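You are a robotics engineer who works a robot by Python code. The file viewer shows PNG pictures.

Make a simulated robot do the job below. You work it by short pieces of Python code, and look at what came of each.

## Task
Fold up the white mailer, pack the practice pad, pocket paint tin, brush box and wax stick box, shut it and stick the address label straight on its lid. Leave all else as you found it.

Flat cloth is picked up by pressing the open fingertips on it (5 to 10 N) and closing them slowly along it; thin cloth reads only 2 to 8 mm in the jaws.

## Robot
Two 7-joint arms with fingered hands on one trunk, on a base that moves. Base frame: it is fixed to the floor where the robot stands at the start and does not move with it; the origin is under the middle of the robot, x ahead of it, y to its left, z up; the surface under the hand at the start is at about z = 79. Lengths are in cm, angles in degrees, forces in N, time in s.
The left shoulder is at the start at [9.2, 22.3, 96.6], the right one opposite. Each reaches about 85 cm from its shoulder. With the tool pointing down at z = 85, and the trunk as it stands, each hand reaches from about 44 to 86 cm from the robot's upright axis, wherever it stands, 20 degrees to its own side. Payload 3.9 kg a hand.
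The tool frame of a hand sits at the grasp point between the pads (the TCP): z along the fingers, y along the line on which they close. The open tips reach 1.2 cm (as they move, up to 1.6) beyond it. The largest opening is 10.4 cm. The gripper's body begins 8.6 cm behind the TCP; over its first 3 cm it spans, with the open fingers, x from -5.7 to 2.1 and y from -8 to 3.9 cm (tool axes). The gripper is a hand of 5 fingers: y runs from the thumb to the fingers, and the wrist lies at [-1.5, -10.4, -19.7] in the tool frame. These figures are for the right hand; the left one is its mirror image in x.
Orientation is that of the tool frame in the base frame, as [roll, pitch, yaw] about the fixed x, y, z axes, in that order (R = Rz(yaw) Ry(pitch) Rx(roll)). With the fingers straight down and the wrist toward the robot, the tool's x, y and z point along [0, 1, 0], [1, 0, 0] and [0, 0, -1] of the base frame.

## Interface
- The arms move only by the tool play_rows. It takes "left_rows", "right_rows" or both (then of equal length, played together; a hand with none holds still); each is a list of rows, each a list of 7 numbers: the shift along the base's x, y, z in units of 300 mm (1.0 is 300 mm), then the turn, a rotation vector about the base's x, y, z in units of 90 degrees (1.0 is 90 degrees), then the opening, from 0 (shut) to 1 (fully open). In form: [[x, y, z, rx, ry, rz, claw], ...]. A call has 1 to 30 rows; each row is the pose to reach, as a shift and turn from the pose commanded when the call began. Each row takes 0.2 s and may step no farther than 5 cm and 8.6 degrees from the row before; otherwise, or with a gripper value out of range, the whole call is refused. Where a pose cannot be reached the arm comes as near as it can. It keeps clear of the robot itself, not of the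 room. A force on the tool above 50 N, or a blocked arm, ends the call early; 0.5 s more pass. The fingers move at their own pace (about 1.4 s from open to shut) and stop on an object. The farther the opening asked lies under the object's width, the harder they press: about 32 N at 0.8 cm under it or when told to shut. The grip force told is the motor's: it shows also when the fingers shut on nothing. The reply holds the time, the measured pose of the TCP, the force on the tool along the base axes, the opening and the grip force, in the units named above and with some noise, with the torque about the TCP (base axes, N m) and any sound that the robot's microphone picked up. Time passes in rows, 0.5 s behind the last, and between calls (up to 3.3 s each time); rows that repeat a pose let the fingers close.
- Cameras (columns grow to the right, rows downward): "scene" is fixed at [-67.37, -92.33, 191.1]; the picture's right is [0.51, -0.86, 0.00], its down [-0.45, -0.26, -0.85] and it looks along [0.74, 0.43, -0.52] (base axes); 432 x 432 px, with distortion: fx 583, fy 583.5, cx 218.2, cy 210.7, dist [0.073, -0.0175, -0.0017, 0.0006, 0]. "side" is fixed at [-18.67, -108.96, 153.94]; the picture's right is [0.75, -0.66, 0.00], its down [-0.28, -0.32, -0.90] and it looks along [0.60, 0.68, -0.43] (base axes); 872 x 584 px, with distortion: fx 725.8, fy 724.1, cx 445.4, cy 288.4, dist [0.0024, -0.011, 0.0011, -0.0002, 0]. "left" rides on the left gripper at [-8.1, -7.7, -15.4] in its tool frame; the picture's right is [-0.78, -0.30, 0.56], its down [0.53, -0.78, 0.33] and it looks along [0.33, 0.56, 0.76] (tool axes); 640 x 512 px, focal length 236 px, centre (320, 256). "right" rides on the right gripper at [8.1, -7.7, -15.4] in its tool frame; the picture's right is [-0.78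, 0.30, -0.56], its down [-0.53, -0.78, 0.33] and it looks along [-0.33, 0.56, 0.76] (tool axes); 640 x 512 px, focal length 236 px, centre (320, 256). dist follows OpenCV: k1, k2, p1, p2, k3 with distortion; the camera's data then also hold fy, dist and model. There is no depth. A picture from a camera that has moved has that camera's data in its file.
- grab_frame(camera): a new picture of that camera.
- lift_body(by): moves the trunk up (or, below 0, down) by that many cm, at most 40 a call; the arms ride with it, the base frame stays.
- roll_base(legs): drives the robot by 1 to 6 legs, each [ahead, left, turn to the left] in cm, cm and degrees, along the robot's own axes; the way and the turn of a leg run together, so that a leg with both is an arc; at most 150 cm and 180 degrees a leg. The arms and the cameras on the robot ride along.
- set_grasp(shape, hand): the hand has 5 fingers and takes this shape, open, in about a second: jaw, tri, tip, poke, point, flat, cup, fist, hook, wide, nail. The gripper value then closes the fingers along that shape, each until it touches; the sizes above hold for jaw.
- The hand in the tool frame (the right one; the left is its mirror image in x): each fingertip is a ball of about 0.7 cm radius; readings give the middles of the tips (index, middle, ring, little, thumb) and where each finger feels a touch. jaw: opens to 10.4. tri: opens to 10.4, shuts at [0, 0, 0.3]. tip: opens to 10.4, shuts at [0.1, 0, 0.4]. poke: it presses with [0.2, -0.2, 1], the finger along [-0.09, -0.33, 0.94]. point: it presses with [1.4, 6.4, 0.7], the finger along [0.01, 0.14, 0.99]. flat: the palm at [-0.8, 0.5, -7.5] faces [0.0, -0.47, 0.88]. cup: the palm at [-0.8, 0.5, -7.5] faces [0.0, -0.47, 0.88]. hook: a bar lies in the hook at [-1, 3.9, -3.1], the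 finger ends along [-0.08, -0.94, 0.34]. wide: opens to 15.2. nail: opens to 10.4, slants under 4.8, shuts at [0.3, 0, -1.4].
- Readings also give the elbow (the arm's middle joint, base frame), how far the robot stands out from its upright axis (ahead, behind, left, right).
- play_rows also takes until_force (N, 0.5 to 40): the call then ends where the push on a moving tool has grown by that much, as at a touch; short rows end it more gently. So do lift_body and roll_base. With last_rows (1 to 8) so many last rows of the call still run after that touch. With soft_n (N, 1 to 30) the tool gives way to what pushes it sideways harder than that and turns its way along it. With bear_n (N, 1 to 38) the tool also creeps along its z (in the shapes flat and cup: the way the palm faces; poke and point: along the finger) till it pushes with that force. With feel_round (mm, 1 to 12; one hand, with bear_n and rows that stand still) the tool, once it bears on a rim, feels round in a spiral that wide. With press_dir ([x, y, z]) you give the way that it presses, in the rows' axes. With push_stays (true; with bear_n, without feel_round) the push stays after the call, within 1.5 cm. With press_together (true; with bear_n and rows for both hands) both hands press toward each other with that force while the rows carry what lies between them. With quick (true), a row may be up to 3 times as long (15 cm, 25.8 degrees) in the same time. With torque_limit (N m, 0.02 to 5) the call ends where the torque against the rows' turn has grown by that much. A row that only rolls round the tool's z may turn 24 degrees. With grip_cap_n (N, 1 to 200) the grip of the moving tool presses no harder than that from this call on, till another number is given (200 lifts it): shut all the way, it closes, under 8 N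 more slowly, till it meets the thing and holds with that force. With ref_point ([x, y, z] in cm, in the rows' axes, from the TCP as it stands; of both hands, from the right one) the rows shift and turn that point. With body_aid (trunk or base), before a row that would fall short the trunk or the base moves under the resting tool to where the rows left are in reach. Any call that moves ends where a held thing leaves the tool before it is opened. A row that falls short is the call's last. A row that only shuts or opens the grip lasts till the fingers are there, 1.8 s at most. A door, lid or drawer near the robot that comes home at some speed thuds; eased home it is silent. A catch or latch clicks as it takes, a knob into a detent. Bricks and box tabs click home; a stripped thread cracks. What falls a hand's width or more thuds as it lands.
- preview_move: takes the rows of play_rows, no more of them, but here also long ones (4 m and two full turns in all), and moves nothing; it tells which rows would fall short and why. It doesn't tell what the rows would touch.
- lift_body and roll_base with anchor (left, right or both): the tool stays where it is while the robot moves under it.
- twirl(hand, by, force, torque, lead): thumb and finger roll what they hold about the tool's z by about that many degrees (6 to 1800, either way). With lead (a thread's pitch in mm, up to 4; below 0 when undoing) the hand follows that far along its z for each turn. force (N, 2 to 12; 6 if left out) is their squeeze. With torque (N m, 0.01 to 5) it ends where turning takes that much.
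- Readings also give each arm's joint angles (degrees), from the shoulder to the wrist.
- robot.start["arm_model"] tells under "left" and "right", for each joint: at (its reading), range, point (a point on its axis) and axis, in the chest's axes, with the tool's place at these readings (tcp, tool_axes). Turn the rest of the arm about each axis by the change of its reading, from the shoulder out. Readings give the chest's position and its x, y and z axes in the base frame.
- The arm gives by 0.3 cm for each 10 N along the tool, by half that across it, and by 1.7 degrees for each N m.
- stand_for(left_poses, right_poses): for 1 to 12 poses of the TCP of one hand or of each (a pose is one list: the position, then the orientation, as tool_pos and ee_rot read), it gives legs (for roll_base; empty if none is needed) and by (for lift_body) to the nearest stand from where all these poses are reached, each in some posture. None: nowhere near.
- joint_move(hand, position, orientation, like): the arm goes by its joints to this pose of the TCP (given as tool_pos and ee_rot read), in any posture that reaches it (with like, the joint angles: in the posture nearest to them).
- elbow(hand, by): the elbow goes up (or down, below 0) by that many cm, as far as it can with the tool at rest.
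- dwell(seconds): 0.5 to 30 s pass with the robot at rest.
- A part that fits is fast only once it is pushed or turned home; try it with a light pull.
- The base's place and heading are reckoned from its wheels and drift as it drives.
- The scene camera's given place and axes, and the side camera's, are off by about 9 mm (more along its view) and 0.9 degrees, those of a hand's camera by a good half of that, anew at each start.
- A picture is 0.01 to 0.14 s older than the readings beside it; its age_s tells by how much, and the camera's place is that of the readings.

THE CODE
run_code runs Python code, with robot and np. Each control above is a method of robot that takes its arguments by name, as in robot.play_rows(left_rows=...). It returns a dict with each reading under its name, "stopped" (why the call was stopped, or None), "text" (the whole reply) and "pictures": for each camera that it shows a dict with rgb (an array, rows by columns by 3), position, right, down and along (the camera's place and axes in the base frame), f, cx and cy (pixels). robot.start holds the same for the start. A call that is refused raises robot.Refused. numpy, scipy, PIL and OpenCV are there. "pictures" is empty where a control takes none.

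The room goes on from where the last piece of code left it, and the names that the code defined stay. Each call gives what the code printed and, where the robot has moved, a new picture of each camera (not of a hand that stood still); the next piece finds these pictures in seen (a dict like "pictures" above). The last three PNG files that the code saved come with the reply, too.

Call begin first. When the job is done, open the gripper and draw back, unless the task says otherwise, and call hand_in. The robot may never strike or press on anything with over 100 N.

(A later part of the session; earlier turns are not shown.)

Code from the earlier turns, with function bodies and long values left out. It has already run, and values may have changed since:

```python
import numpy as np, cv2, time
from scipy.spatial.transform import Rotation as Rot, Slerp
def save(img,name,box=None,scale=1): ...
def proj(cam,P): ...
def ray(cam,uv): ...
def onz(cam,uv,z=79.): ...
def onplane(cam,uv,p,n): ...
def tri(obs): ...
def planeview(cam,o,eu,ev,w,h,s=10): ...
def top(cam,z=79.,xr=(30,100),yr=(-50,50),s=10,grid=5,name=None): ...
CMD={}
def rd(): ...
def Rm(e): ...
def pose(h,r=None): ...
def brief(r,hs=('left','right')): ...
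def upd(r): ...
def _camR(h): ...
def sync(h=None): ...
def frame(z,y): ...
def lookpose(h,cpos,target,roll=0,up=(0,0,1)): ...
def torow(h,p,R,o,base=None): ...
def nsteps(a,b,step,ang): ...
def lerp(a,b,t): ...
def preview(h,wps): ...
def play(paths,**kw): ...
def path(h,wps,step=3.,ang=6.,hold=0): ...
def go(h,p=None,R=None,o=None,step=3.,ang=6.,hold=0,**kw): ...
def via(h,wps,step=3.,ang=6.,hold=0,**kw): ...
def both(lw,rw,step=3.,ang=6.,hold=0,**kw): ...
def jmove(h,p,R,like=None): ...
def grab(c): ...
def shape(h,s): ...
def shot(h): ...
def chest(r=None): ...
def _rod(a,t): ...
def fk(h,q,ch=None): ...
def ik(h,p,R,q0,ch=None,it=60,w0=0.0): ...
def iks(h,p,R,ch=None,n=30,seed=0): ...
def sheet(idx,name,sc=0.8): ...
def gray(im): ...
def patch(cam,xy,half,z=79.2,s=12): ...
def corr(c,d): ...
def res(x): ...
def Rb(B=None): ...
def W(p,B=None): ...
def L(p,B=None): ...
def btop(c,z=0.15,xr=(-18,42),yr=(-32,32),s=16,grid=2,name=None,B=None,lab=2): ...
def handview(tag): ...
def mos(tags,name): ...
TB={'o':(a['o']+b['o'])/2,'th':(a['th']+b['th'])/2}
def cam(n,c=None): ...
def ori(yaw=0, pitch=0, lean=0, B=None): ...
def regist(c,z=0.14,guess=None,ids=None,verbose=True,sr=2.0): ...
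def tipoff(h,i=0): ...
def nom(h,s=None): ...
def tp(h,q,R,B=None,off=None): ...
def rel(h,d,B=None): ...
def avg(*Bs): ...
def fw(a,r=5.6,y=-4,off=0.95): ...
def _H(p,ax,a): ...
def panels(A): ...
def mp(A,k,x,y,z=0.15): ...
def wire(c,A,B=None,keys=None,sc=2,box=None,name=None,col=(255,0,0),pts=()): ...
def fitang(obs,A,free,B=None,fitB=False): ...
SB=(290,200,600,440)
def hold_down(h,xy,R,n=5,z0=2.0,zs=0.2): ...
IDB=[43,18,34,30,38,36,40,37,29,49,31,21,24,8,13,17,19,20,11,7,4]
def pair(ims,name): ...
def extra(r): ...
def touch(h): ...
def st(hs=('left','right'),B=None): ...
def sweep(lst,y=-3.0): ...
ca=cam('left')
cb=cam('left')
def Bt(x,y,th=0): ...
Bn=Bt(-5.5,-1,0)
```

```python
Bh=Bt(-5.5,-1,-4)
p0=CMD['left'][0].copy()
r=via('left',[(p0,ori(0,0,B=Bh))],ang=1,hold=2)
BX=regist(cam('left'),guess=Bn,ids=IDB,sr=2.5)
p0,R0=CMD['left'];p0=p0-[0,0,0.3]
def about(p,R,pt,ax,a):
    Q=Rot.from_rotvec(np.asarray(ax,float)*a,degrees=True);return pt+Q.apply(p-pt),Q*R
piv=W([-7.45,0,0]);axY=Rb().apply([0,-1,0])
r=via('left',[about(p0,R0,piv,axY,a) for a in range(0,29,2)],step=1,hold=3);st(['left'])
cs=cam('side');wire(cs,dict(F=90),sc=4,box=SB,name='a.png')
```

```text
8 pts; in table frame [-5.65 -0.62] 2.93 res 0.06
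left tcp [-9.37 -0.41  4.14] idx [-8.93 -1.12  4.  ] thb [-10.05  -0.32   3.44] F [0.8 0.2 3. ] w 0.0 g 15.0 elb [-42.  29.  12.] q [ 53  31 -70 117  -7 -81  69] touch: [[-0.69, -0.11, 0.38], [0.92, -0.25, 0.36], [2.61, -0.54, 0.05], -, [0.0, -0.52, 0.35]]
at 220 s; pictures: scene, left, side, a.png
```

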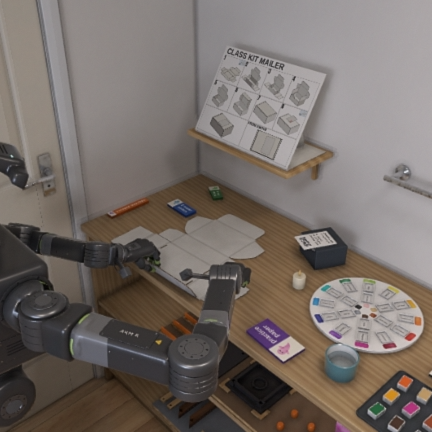

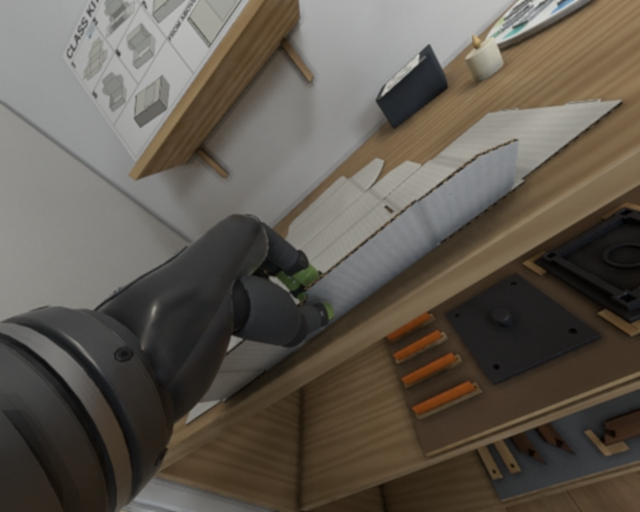

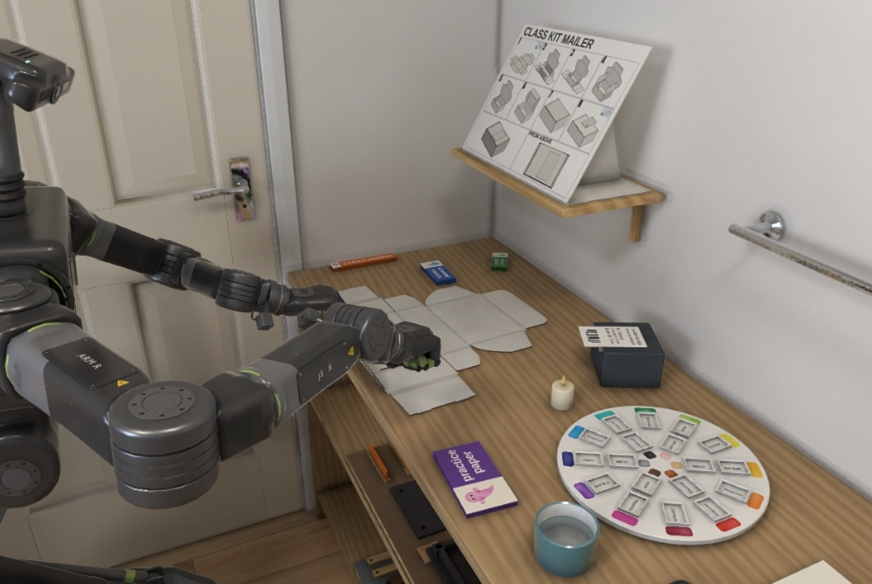

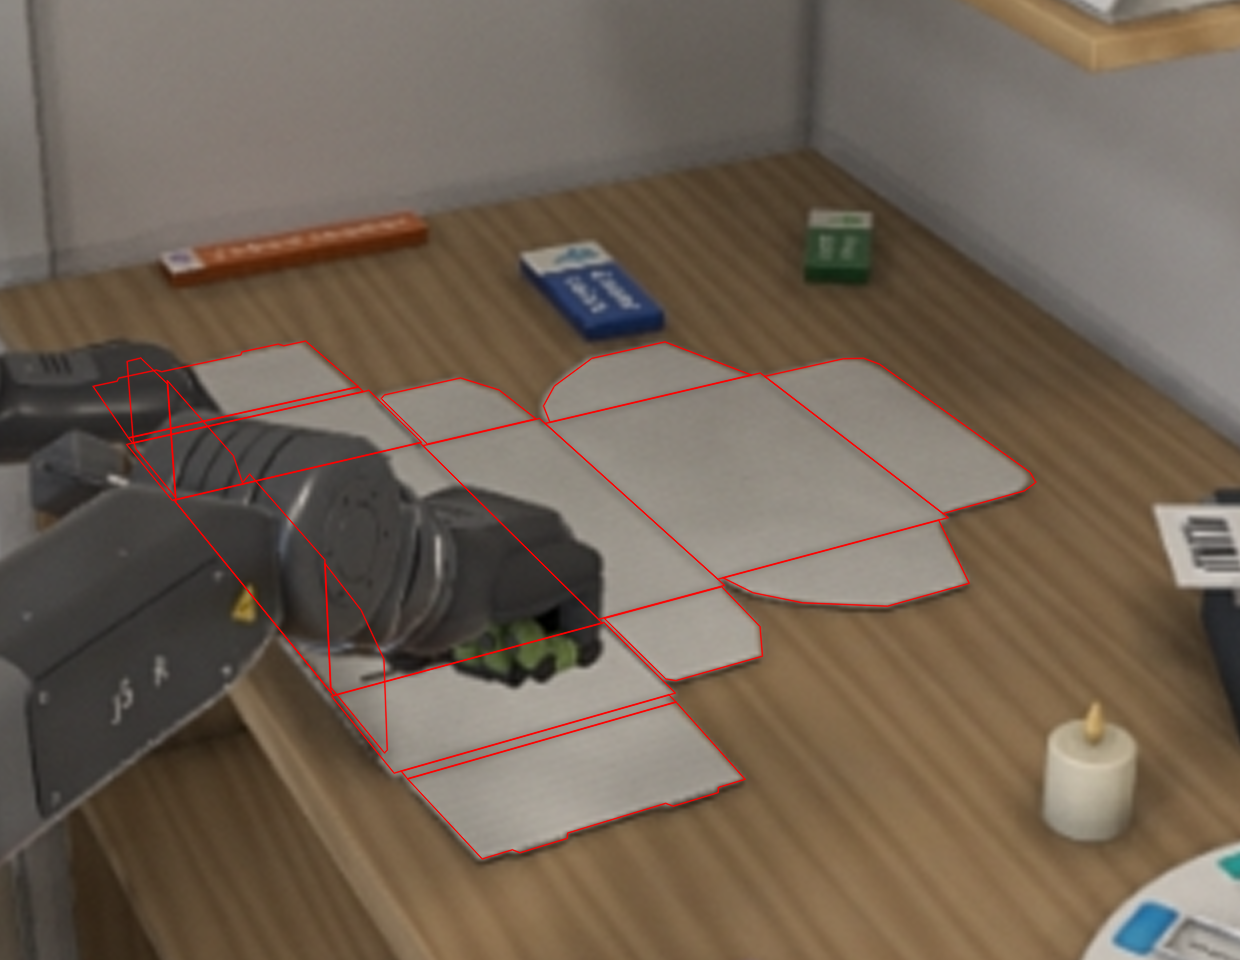

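```python
r=via('left',[about(p0,R0,piv,axY,a) for a in range(26,-1,-2)],step=1,hold=2);st(['left'])
BX=regist(cam('left'),ids=IDB)
p1=p0+[0,0,0.3]
piv2=W([35.1,0,0])
r=via('left',[about(p1,R0,piv2,axY,-a) for a in range(0,19,1)],step=1,hold=3);st(['left'])
cs=cam('side')
def tiltA(a): # pivot on far edge
    return dict(F=90,pitch=a,dz=28*np.sin(np.radians(a)))
Bs={'o':W([28*(1-np.cos(np.radians(18))),0,0]),'th':BX['th']}
wire(cs,tiltA(18),B=Bs,sc=4,box=SB,name='a.png')
```

```text
left tcp [-7.29 -0.47  4.42] idx [-6.93 -0.99  4.04] thb [-8.28 -0.37  4.1 ] F [-0.1 -0.5  3.1] w 0.0 g 15.1 elb [-38.  26.  16.] q [ 64  25 -60 101  32 -87  55] touch: [[-0.56, -0.06, 0.39], [0.89, -0.36, 0.41], [2.64, -0.58, -0.02], -, [0.03, -0.51, 0.28]]
8 pts; in table frame [-5.93 -0.61] 3.11 res 0.04
left tcp [-3.56 -0.51 17.39] idx [-3.34 -1.22 16.9 ] thb [-4.57 -0.56 17.38] F [-0.2  0.  -0.7] w 0.0 g 14.6 elb [-33.  20.  25.] q [  83   14  -51   74   53 -104   40] touch: [[-0.78, -0.14, 0.42], [0.91, -0.28, 0.36], [2.62, -0.46, 0.0], -, [0.0, -0.51, 0.3]]
at 228 s; pictures: scene, left, side, a.png
```

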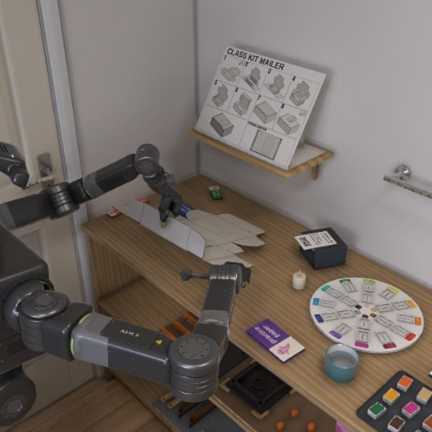

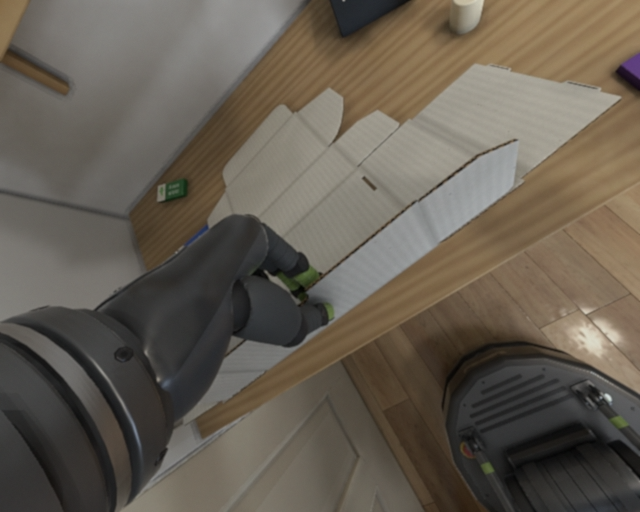

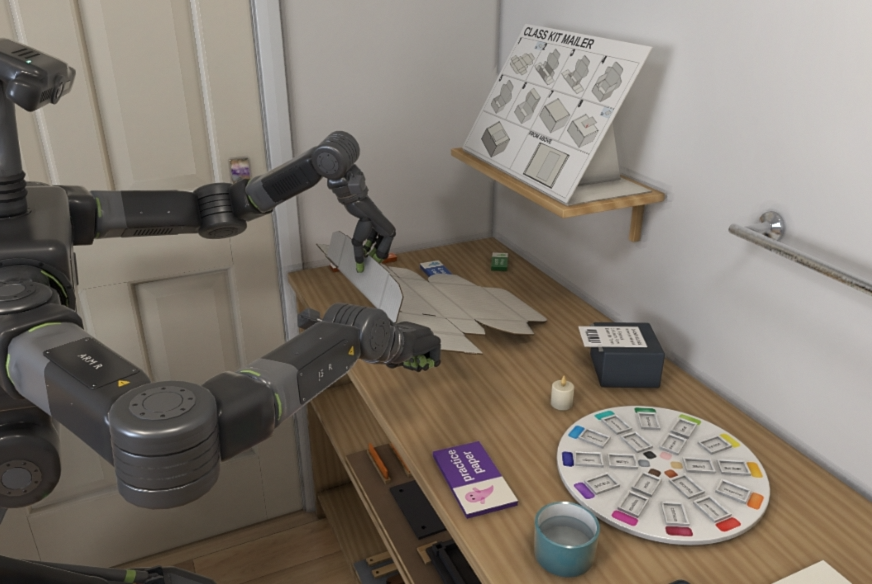

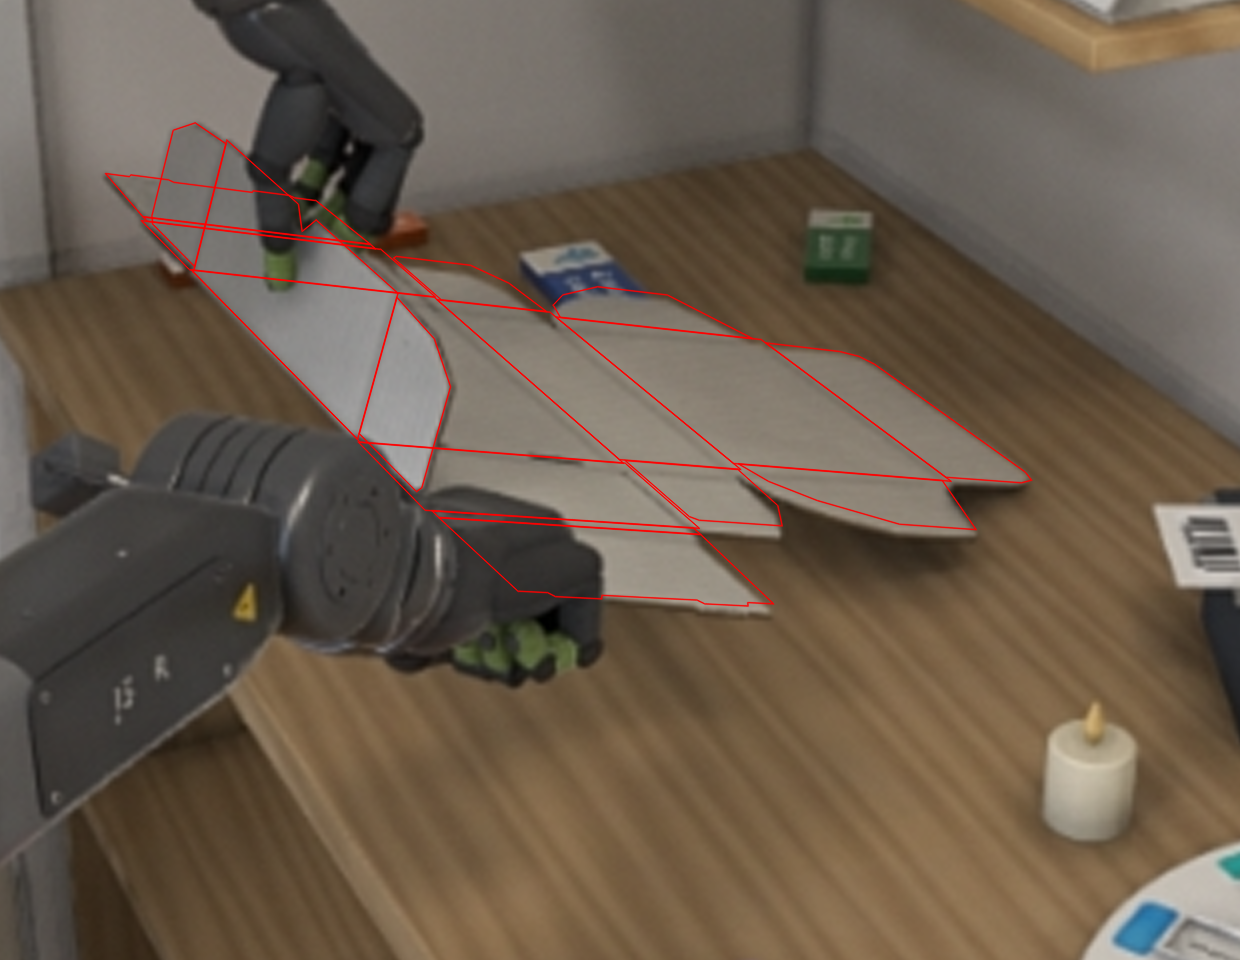

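```python
r=via('right',[(rel('right',[-2,-5,1]),),(rel('right',[6,-7,10]),ori(50,0))],step=2);
shape('right','flat');st();print(rd()['right_fingertips'])
cl=cam('left');cs=cam('side');cr=cam('right')
p,e=tri([(cl,(465,2)),(cs,(563,388))]);print('candle top',L(p),e)
A1,_=fitang([(cs,'DR',25.4,-16.05,290+976/4,200+535/4),(cs,'BR',12.55,-17.25,290+780/4,200+537/4),(cs,'IR',6.5,-26,290+770/4,200+612/4),(cs,'TK',34.7,-8.7,290+1028/4,200+482/4)],tiltA(18),['pitch','B','dz'],B=Bs)
print(L(W(mp(A1,'DR',25.4,-16.05),Bs)),L(W(mp(A1,'DR',20.5,-16.05),Bs)),L(W(mp(A1,'BR',12.55,-17.25),Bs)))
```

```text
left tcp [-3.47 -0.49 17.38] idx [-3.26 -1.2  16.89] thb [-4.48 -0.54 17.37] F [-0.2  0.1 -0.3] w 0.0 g 15.2 elb [-33.  20.  25.] q [  83   14  -51   74   53 -104   40] touch: [[-0.81, -0.14, 0.41], [0.96, -0.27, 0.31], [2.59, -0.54, 0.07], -, [-0.11, -0.44, 0.27]]
right tcp [ -3.13 -39.18  21.84] idx [  2.08 -31.3   24.14] thb [ -2.63 -32.22  26.58] F [ 0.3 -0.2  0.6] w 9.59 g 0.1 elb [-41. -54.  35.] q [103  49 -82  63 112 -75 -39] 
[[1.05, 9.4, -2.25], [-1.09, 10.28, -1.63], [-3.24, 9.15, -1.82], [-5.27, 6.84, -2.88], [4.09, 5.69, -4.7]]
candle top [ 19.05 -34.98   2.75] [0.24, 0.24]
{'pitch': 22.5, 'B': 5.1, 'dz': 8.0} res [0.3 0.6 0.6 0.8] 
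[ 26.   -16.05   2.7 ] [ 21.32 -16.05   4.16] [ 13.73 -17.25   6.53]
at 232 s; pictures: scene, right, side
```

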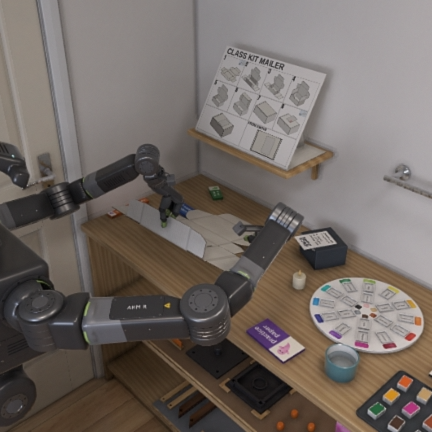

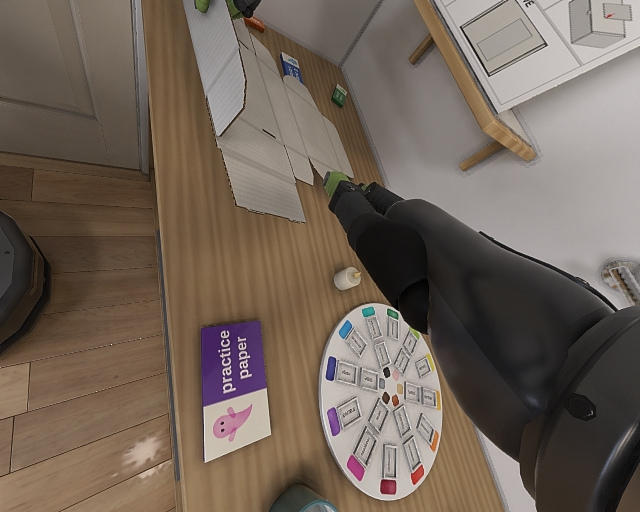

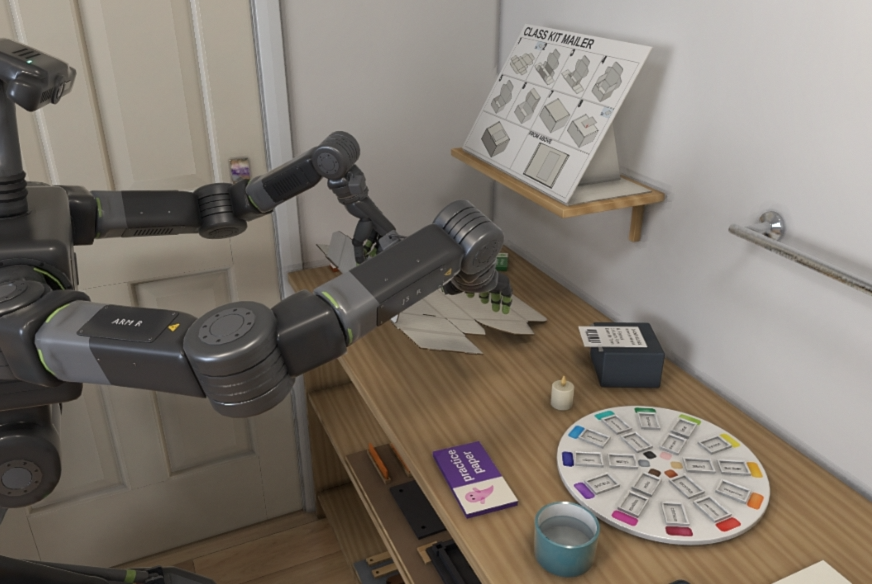

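```python
r=via('left',[about(p1,R0,piv2,axY,-a) for a in range(17,-1,-1)],step=1,hold=3);st(['left'])
BX=regist(cam('left'),ids=IDB,sr=2.5)
shape('right','jaw');shape('right','point');print(rd()['right_fingertips'])
Rr=ori(92,8)
wp=[tp('right',[9.6,-10,12],Rr),tp('right',[9.6,-7.5,0.7],Rr)]
preview('right',wp)
q=rd()['right_joint angles']
for p,R in wp:
    q,e,P=ik('right',p,R,q);print(q.round(0),round(e,2),L(P[3],TB),L(P[5],TB))
pl,RL=CMD['left'];pivB=W([7.1,0,0.15]);axY=Rb().apply([0,-1,0])
preview('left',[about(pl,RL,pivB,axY,-a) for a in (10,20,30,40,50)])
```

```text
left tcp [-7.1  -0.45  4.58] idx [-6.75 -1.16  4.18] thb [-8.07 -0.5   4.26] F [ 0.4  0.  -0.3] w 0.0 g 15.2 elb [-38.  26.  16.] q [ 63  25 -60 101  31 -88  55] touch: [[-0.84, -0.2, 0.45], [0.99, -0.31, 0.41], [2.73, -0.43, 0.0], -, [0.04, -0.46, 0.29]]
8 pts; in table frame [-5.63 -0.67] 3.33 res 0.06
[[1.2, 6.26, 0.07], [-0.94, -0.8, -5.52], [-2.55, -1.03, -5.7], [-3.78, -1.02, -6.11], [1.95, 3.28, -2.62]]
right hand would fall short: row 1, 2 (row 1: the arm is stretched; short by 14.3 cm and 20.0 degrees; no clear posture reaches the last pose from here; it does with the base 10.0 cm ahead and 0.0 to the left and the trunk moved by -15.0; with body_aid the robot looks for a place from which the rows are in reach)
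right fingertips at the last pose, as now bent (base frame): [[66.1, -14.4, 79.3], [66.9, -22.4, 83.8], [68.4, -23.0, 84.0], [69.6, -23.2, 84.4], [64.9, -17.5, 81.6]]
[ 93.   1. -78.   5. 123. -78. -94.] 7.22 [-31.49 -33.58  29.48] [ -1.49 -29.35  29.01]
[ 84.  -1. -78.   5. 124. -68. -99.] 8.14 [-32.17 -32.24  24.14] [ -2.87 -26.76  18.68]
left hand would fall short: row 5 (row 5: the arm is stretched; short by 2.7 cm and 10.0 degrees; no clear posture reaches the last pose from here; it does with the base 10.0 cm ahead and 0.0 to the left and the trunk moved by -15.0; it does with the tool turned by [-10.0, -28.0, 3.0] degrees about the base axes; with body_aid the robot looks for a place from which the rows are in reach)
left fingertips at the last pose, as now bent (base frame): [[59.5, -5.7, 92.5], [60.0, -4.2, 92.6], [60.6, -2.5, 92.8], [62.1, -1.3, 93.2], [58.9, -4.9, 93.6]]
at 239 s; pictures: scene, right, left, side
```

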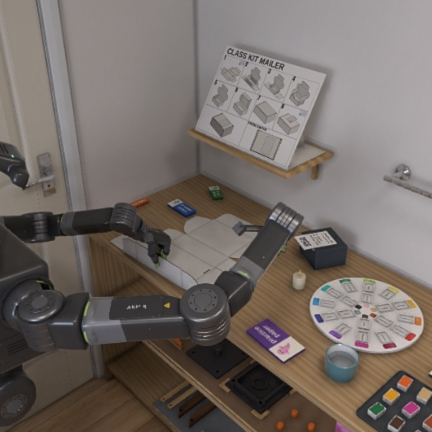

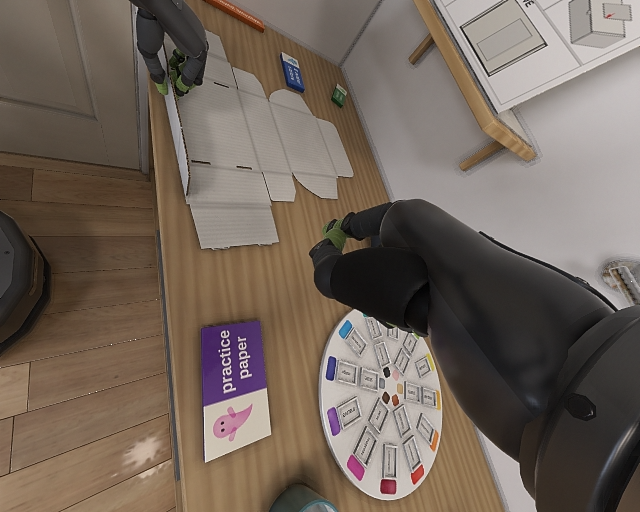

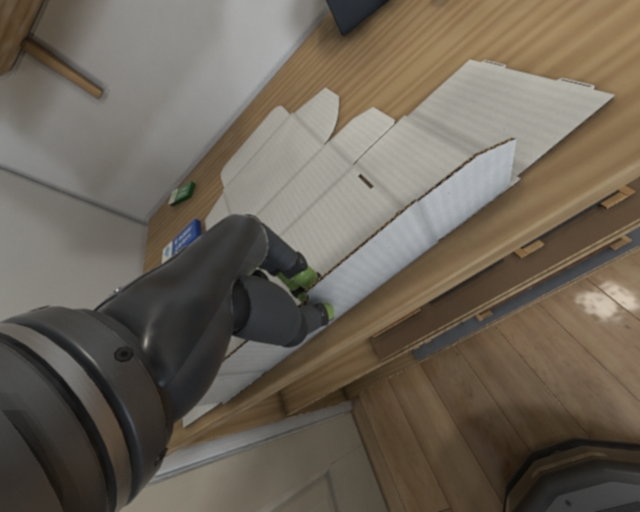

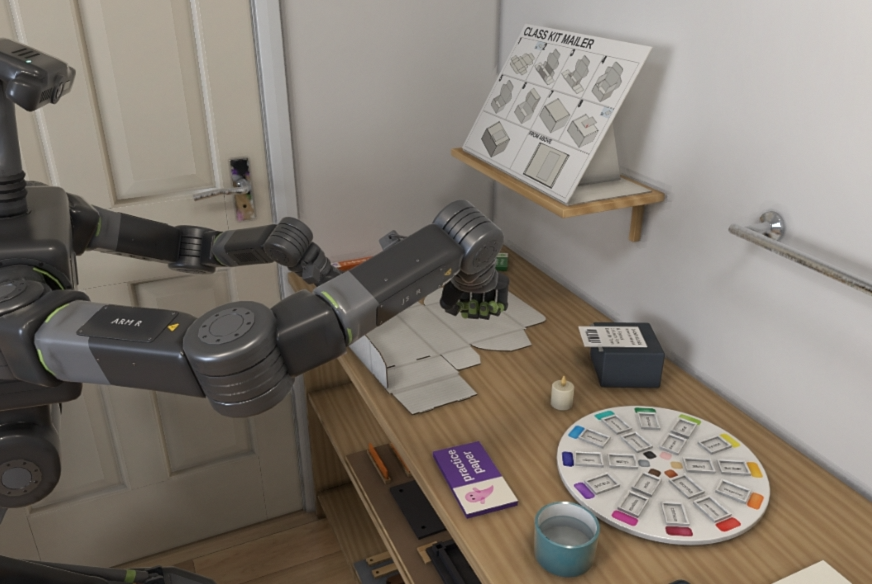

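```python
def hyp(dx,dy,dz=0):
    c,C=chest();return c+Rb(TB).apply([dx,dy,dz]),C
def sim(h,wps,ch=None,q=None):
    q=q if q is not None else rd()[h+'_joint angles']
    for p,R in wps:
        q,e,P=ik(h,p,R,q,ch);print(' ',h,q.round(0),'err',round(e,2),'elb',L(P[3],TB).round(0),'wr',L(P[5],TB).round(0))
    return q
for d in ((12,-3),(16,-4)):
    print(d);ch=hyp(*d)
    sim('right',wp,ch)
    sim('left',[about(pl,RL,pivB,axY,-a) for a in (0,20,40,50)],ch)
```

```text
(12, -3)
  right [ 91.  11. -79.  33. 122. -80. -78.] err 0.03 elb [-20. -38.  29.] wr [  9. -29.  29.]
  right [ 82.  -2. -79.  10. 122. -77. -94.] err 0.03 elb [-20. -31.  24.] wr [  9. -27.  18.]
  left [ 55.  35. -60. 127.  29. -98.  65.] err 0.0 elb [-31.  28.  14.] wr [-23.   1.  24.]
  left [  65.   29.  -52.  109.   55. -107.   57.] err 0.02 elb [-26.  25.  18.] wr [-13.   1.  31.]
  left [  76.   20.  -50.   79.   68. -115.   46.] err 0.01 elb [-22.  20.  22.] wr [-2.  2. 34.]
  left [  84.   15.  -57.   58.   77. -115.   38.] err 0.01 elb [-21.  18.  26.] wr [ 4.  2. 34.]
(16, -4)
  right [ 89.  21. -80.  55. 121. -72. -67.] err 0.02 elb [-17. -45.  28.] wr [  9. -29.  29.]
  right [ 79.  14. -81.  47. 119. -65. -76.] err 0.01 elb [-17. -41.  22.] wr [  9. -27.  18.]
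  left [  52.   38.  -60.  136.   28. -101.   68.] err 0.0 elb [-28.  29.  14.] wr [-23.   1.  24.]
  left [  63.   32.  -50.  118.   57. -110.   62.] err 0.0 elb [-24.  26.  17.] wr [-13.   1.  31.]
  left [  74.   26.  -52.   91.   74. -115.   53.] err 0.0 elb [-20.  23.  21.] wr [-2.  2. 34.]
  left [  82.   23.  -59.   73.   83. -115.   47.] err 0.0 elb [-18.  21.  25.] wr [ 4.  2. 34.]
at 239 s; pictures: none, as the robot has not moved
```

```python
r=via('right',[(rel('right',[-8,3,0]),)])
r=upd(robot.roll_base(legs=[[15,-4,0]],anchor='left'));sync();extra(r);st();print(L([*r['robot x, y, heading'][:2],79],TB),r['robot x, y, heading'])
def redrift(Bhand,Bside):
    """make the fixed cameras agree with the hand cameras"""
    global TB
    dth=Bhand['th']-Bside['th'];o=W(L(TB['o'],Bside),Bhand)
    print('drift',L(o,TB),round(dth,2));TB={'o':o,'th':TB['th']+dth}
a=regist(cam('left'),ids=IDB);b=regist(cam('right'),ids=IDB);s_=regist(cam('side'),ids=IDB)
```

```text
left tcp [-7.23 -0.39  4.75] idx [-6.95 -1.08  4.31] thb [-8.17 -0.38  4.45] F [-0.6  0.3 -0.7] w 0.0 g 15.3 elb [-29.  29.  14.] q [  53   38  -61  135   29 -101   68] touch: [[-0.78, 0.04, 0.51], [1.03, -0.35, 0.44], [2.67, -0.58, 0.05], -, [-0.03, -0.38, 0.34]]
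right tcp [  3.22 -40.95  22.04] idx [  5.91 -35.66  21.79] thb [  3.85 -37.44  24.74] F [ 0.   0.4 -0.2] w 0.02 g 0.2 elb [-32. -63.  35.] q [106  62 -85  90 111 -70 -26] 
[-52.86 -12.64   0.  ] [9.96, -2.08, -17.0]
9 pts; in table frame [-5.75 -0.49] 4.59 res 0.05
18 pts; in table frame [-5.89 -0.17] 4.76 res 0.07
6 pts; in table frame [-5.78 -0.34] 4.56 res 0.07
at 244 s; pictures: scene, right, side
```

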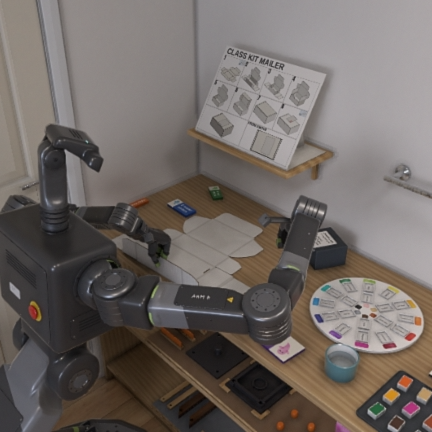

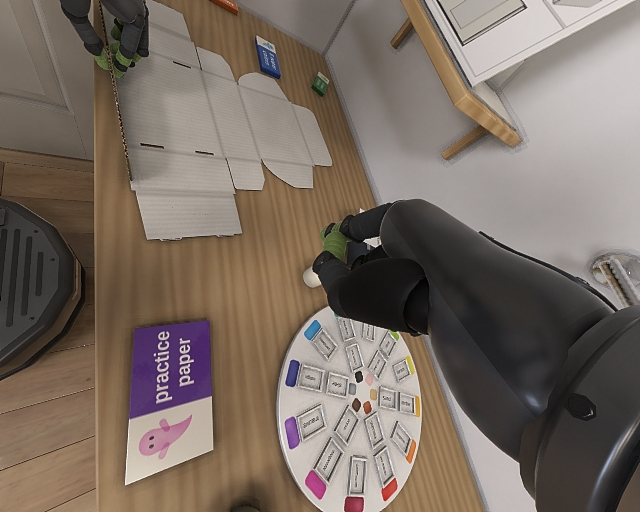

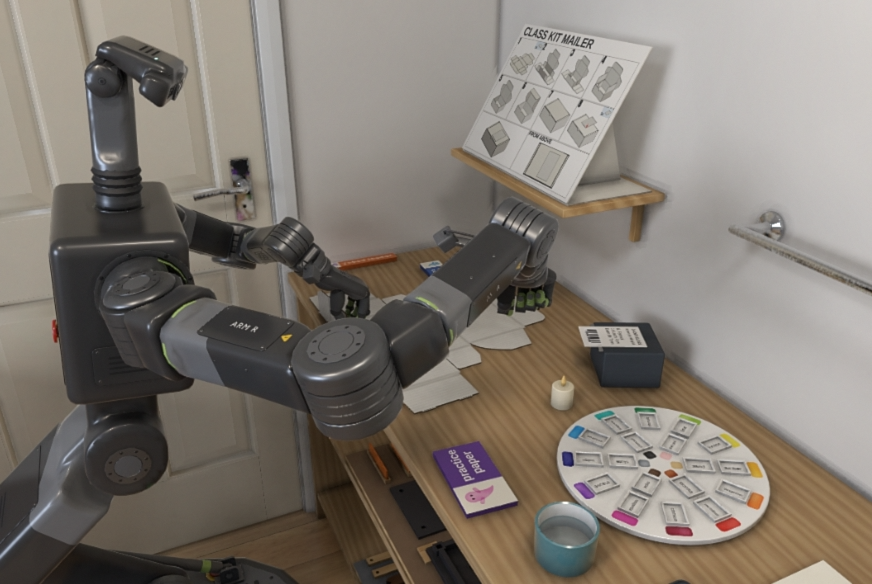

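```python
BX=avg(a,b)
r=via('left',[(CMD['left'][0],ori(-2,0))],ang=1.5)
Rr=ori(90,8)
r=via('right',[tp('right',[9.6,-14,14],Rr),tp('right',[9.6,-7.5,4],Rr)],step=2.5,ang=5);st()
BX=regist(cam('right'),ids=IDB)
hold_down('right',[9.6,-7.5],Rr,12,z0=2)
pl,RL=CMD['left'];pivB=W([7.1,0,0.15]);axY=Rb().apply([0,-1,0])
preview('left',[about(pl,RL,pivB,axY,-a) for a in (10,20,30,40,52)])
```

```text
left tcp [-7.09 -0.42  4.61] idx [-6.78 -1.18  4.25] thb [-8.16 -0.5   4.32] F [ 0.3 -0.3  0.6] w 0.0 g 14.7 elb [-28.  28.  13.] q [  53   36  -61  134   26 -106   73] touch: [[-0.8, -0.06, 0.41], [0.86, -0.29, 0.35], [2.6, -0.42, 0.04], -, [0.03, -0.54, 0.28]]
right tcp [ 10.97 -13.75   2.92] idx [ 9.63 -7.99  3.43] thb [  9.19 -11.04   6.  ] F [ 0.2 -0.6 -0.1] w 0.02 g 0.1 elb [-18. -41.  25.] q [ 83  15 -82  49 120 -66 -72] 
14 pts; in table frame [-5.92 -0.23] 6.51 res 0.02
right tcp [ 10.77 -13.14  -0.3 ] idx [ 9.57 -6.85  0.75] thb [  9.08 -10.46   2.86] F [-0.7 -1.1 11.1] w 0.0 g 0.1 elb [-18. -40.  22.] q [ 79  11 -80  43 119 -66 -77] touch: [[1.41, 6.31, 0.41], -, -, -, -]
every row is in reach
left fingertips at the last pose, as now bent (base frame): [[60.1, -5.4, 92.6], [60.5, -3.6, 92.5], [61.1, -2.2, 92.8], [62.4, -0.8, 93.3], [59.6, -4.5, 93.6]]
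at 255 s; pictures: scene, right, left, side
```

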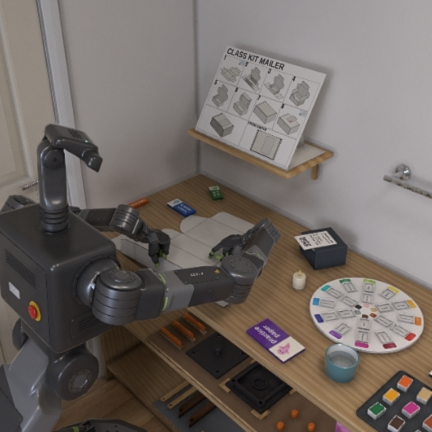

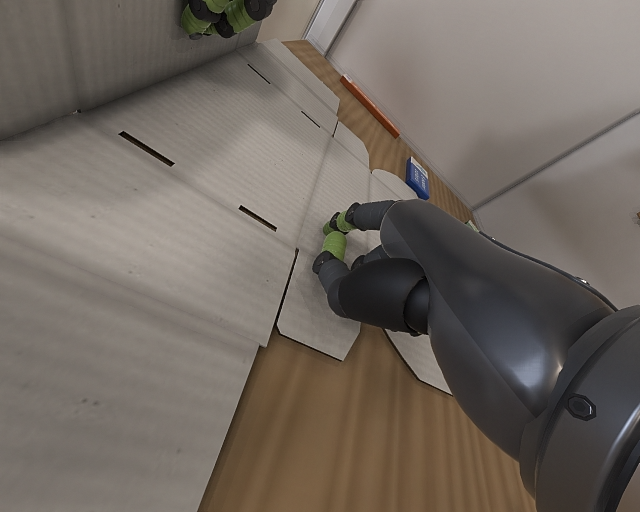

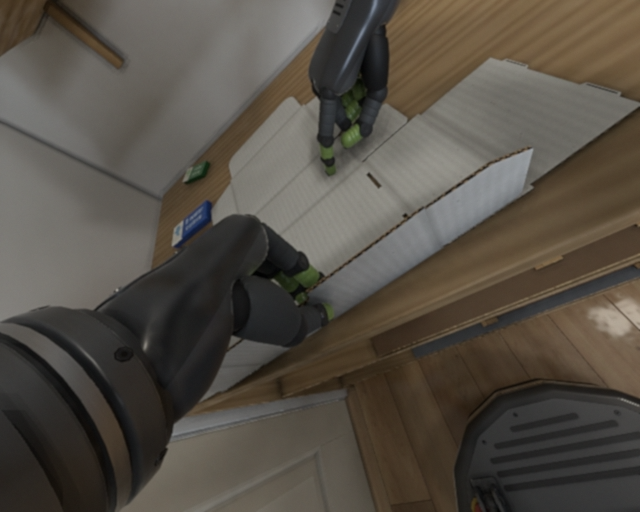

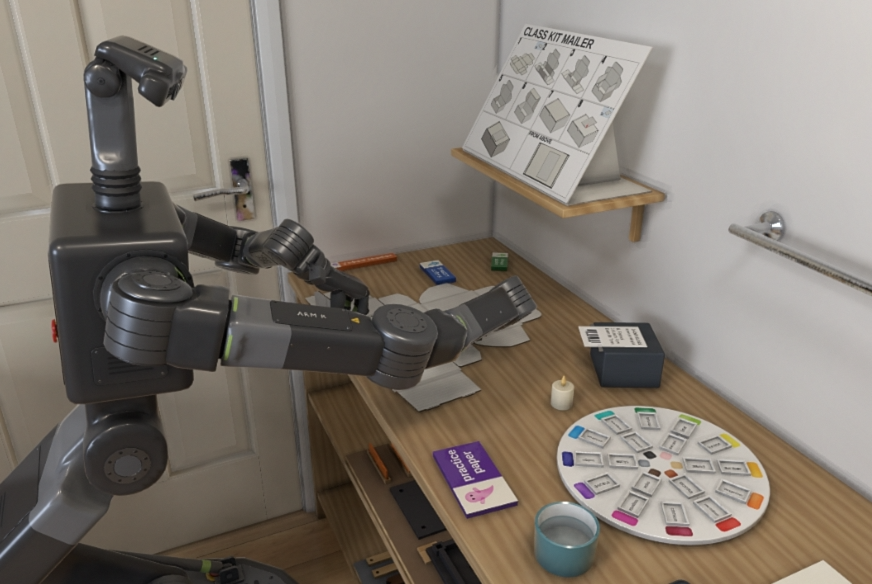

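```python
r=via('left',[about(pl,RL,pivB,axY,-a) for a in range(0,31,3)],step=1,hold=3);st()
if rd()['right_force'][2]<20:
    r=via('left',[about(pl,RL,pivB,axY,-a) for a in range(32,51,3)],step=1,hold=3);st()
wire(cam('left'),dict(F=90,pitch=50,B=50),name='a.png',sc=1.6);wire(cam('right'),dict(F=90,pitch=50,B=50),name='b.png',sc=1.6)
```

```text
left tcp [-2.94 -0.32 11.15] idx [-2.96 -0.99 10.64] thb [-3.94 -0.21 11.4 ] F [-0.4  1.3 -1.7] w 0.0 g 14.6 elb [-22.  26.  23.] q [  76   33  -61  105   72 -106   66] touch: [[-0.64, -0.15, 0.49], [1.19, -0.36, 0.26], [2.53, -0.53, 0.0], -, [0.16, -0.5, 0.25]]
right tcp [ 10.76 -13.    -0.38] idx [ 9.62 -6.78  0.67] thb [  9.08 -10.32   2.78] F [ 0.  -0.5 11.7] w 9.59 g 0.0 elb [-18. -40.  22.] q [ 79  12 -80  43 119 -65 -76] touch: [[1.5, 6.3, 0.39], -, -, -, -]
left tcp [ 1.51 -0.4  13.76] idx [ 1.33 -1.07 13.29] thb [ 0.61 -0.17 14.39] F [-1.4  0.8 -0.9] w 0.0 g 15.2 elb [-19.  22.  29.] q [  89   26  -73   73   92 -107   52] touch: [[-0.79, -0.19, 0.37], [1.12, -0.45, 0.32], [2.74, -0.51, -0.01], -, [0.11, -0.6, 0.3]]
right tcp [ 10.77 -13.    -0.34] idx [ 9.63 -6.78  0.71] thb [  9.08 -10.32   2.82] F [ 0.2 -0.5 11.6] w 0.0 g 0.0 elb [-18. -39.  22.] q [ 79  12 -80  43 119 -65 -76] touch: [[1.44, 6.22, 0.52], -, -, -, -]
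at 261 s; pictures: scene, left, side, a.png, b.png
```

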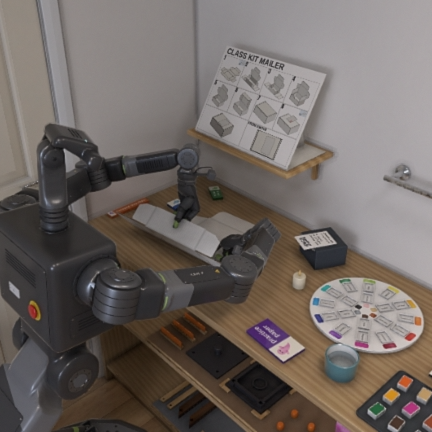

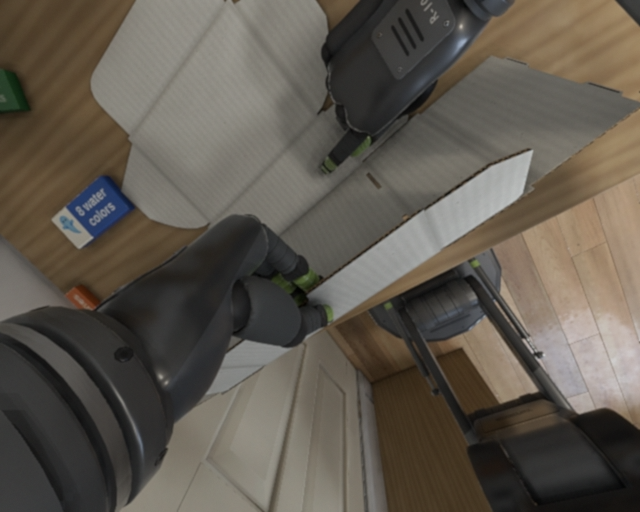

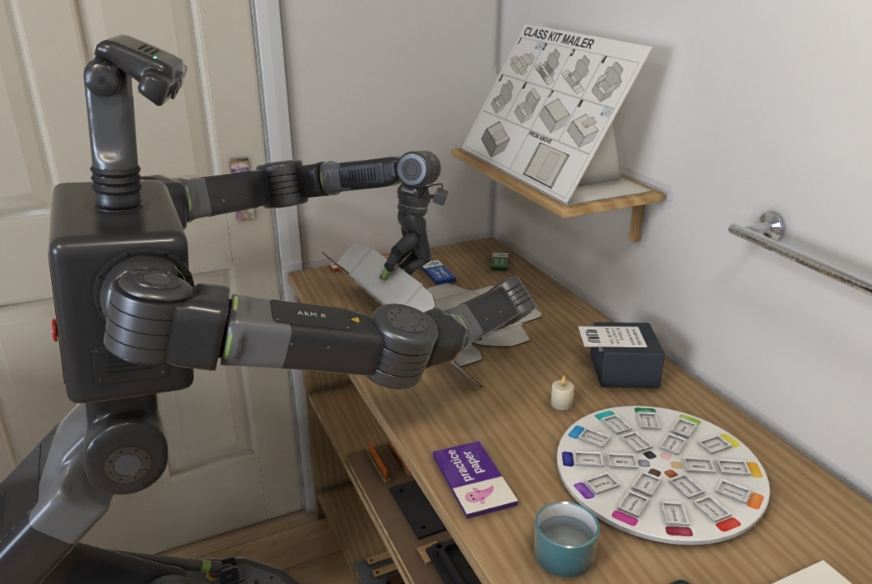

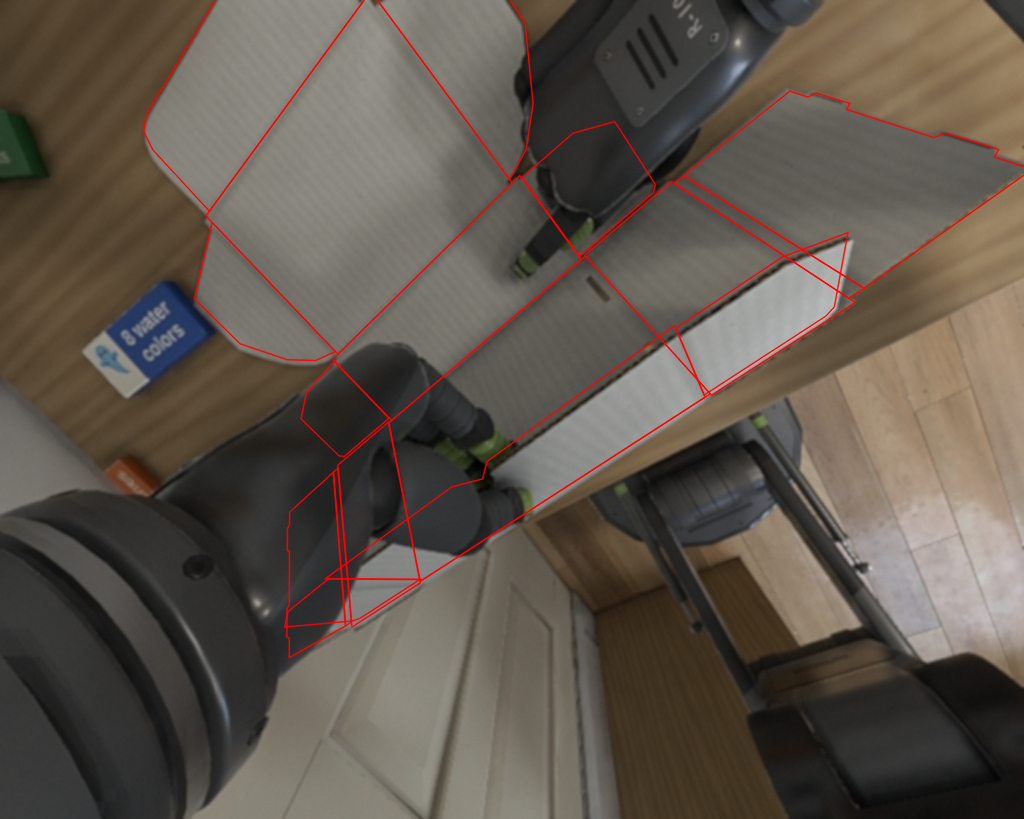

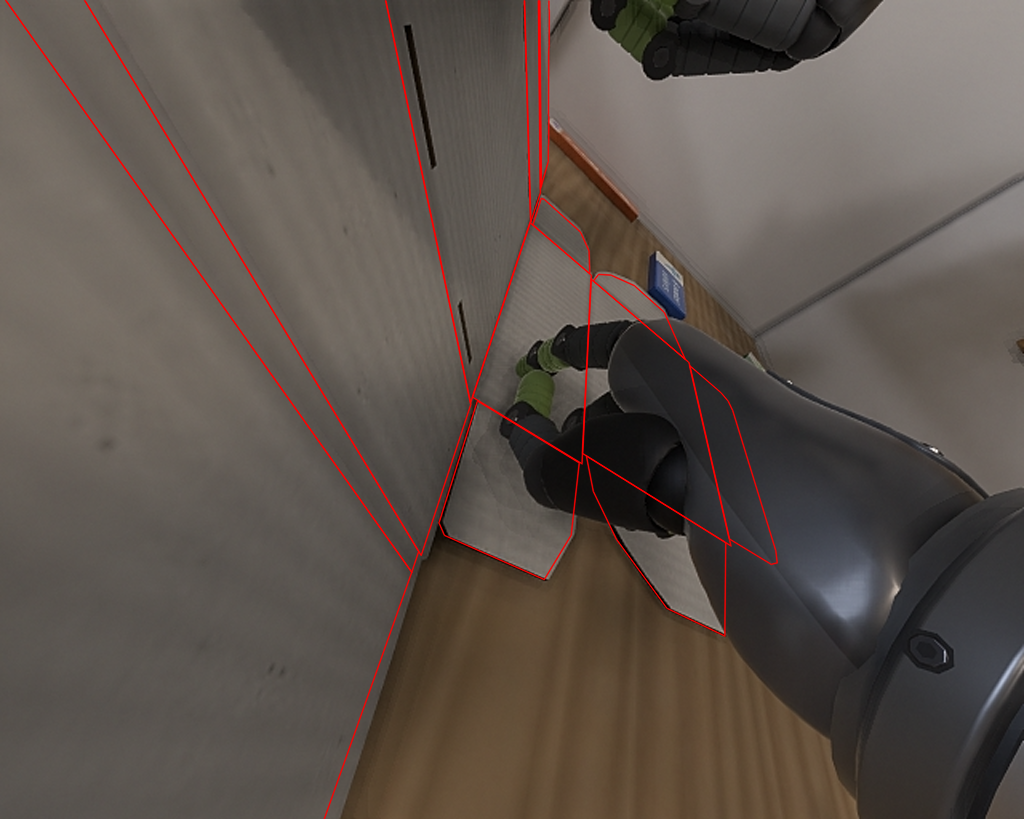

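```python
r=via('left',[about(pl,RL,pivB,axY,-a) for a in (52,55,55,50,45,40,35,31)],step=1,hold=2);st()
r=via('right',[(rel('right',[0,0,2]),),(rel('right',[0,-6,8]),),(rel('right',[-6,-22,14]),ori(60,8))],step=2,ang=5);st(['right'])
r=via('left',[about(pl,RL,pivB,axY,-a) for a in range(28,-1,-2)],step=1,hold=3);st(['left'])
IDS=[29,49,31,21,24,8,13,17,19,20,11,7,4]
cr=cam('right');BX=regist(cr,ids=IDS)
wire(cr,dict(F=90,B=30),name='a.png',sc=2,box=(0,0,450,400));wire(cam('side'),dict(F=90,B=30),name='b.png',sc=4,box=SB)
```

```text
left tcp [-2.58 -0.3  11.2 ] idx [-2.65 -1.27 10.84] thb [-3.71 -0.21 11.51] F [-1.   1.6 -0.3] w 0.0 g 14.3 elb [-22.  28.  30.] q [ 94  37 -84 103  85 -91  69] touch: [[-0.96, -0.22, 0.38], [1.15, -0.42, 0.23], [2.61, -0.49, 0.04], -, [-0.01, -0.66, 0.27]]
right tcp [ 10.77 -13.03  -0.36] idx [ 9.62 -6.81  0.69] thb [  9.08 -10.35   2.8 ] F [-0.1 -1.3 12.1] w 0.0 g 0.0 elb [-18. -40.  22.] q [ 79  12 -80  44 119 -65 -76] touch: [[1.54, 6.29, 0.36], -, -, -, -]
right tcp [  4.63 -35.26  13.09] idx [  6.55 -29.22  14.  ] thb [  4.42 -32.04  16.19] F [-0.9 -0.7  0.4] w 9.58 g 0.0 elb [-29. -60.  29.] q [ 88  55 -79  85 115 -59 -44] 
left tcp [-6.98 -0.42  4.6 ] idx [-6.81 -1.1   4.15] thb [-7.91 -0.35  4.31] F [-0.  -0.2  0.2] w 0.0 g 14.8 elb [-24.  30.  27.] q [ 86  41 -96 134  39 -91  97] touch: [[-0.71, -0.15, 0.41], [1.11, -0.33, 0.43], [2.6, -0.52, -0.09], -, [-0.05, -0.51, 0.15]]
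7 pts; in table frame [-5.97  0.01] 9.04 res 0.02
at 272 s; pictures: scene, right, left, side, a.png, b.png
```

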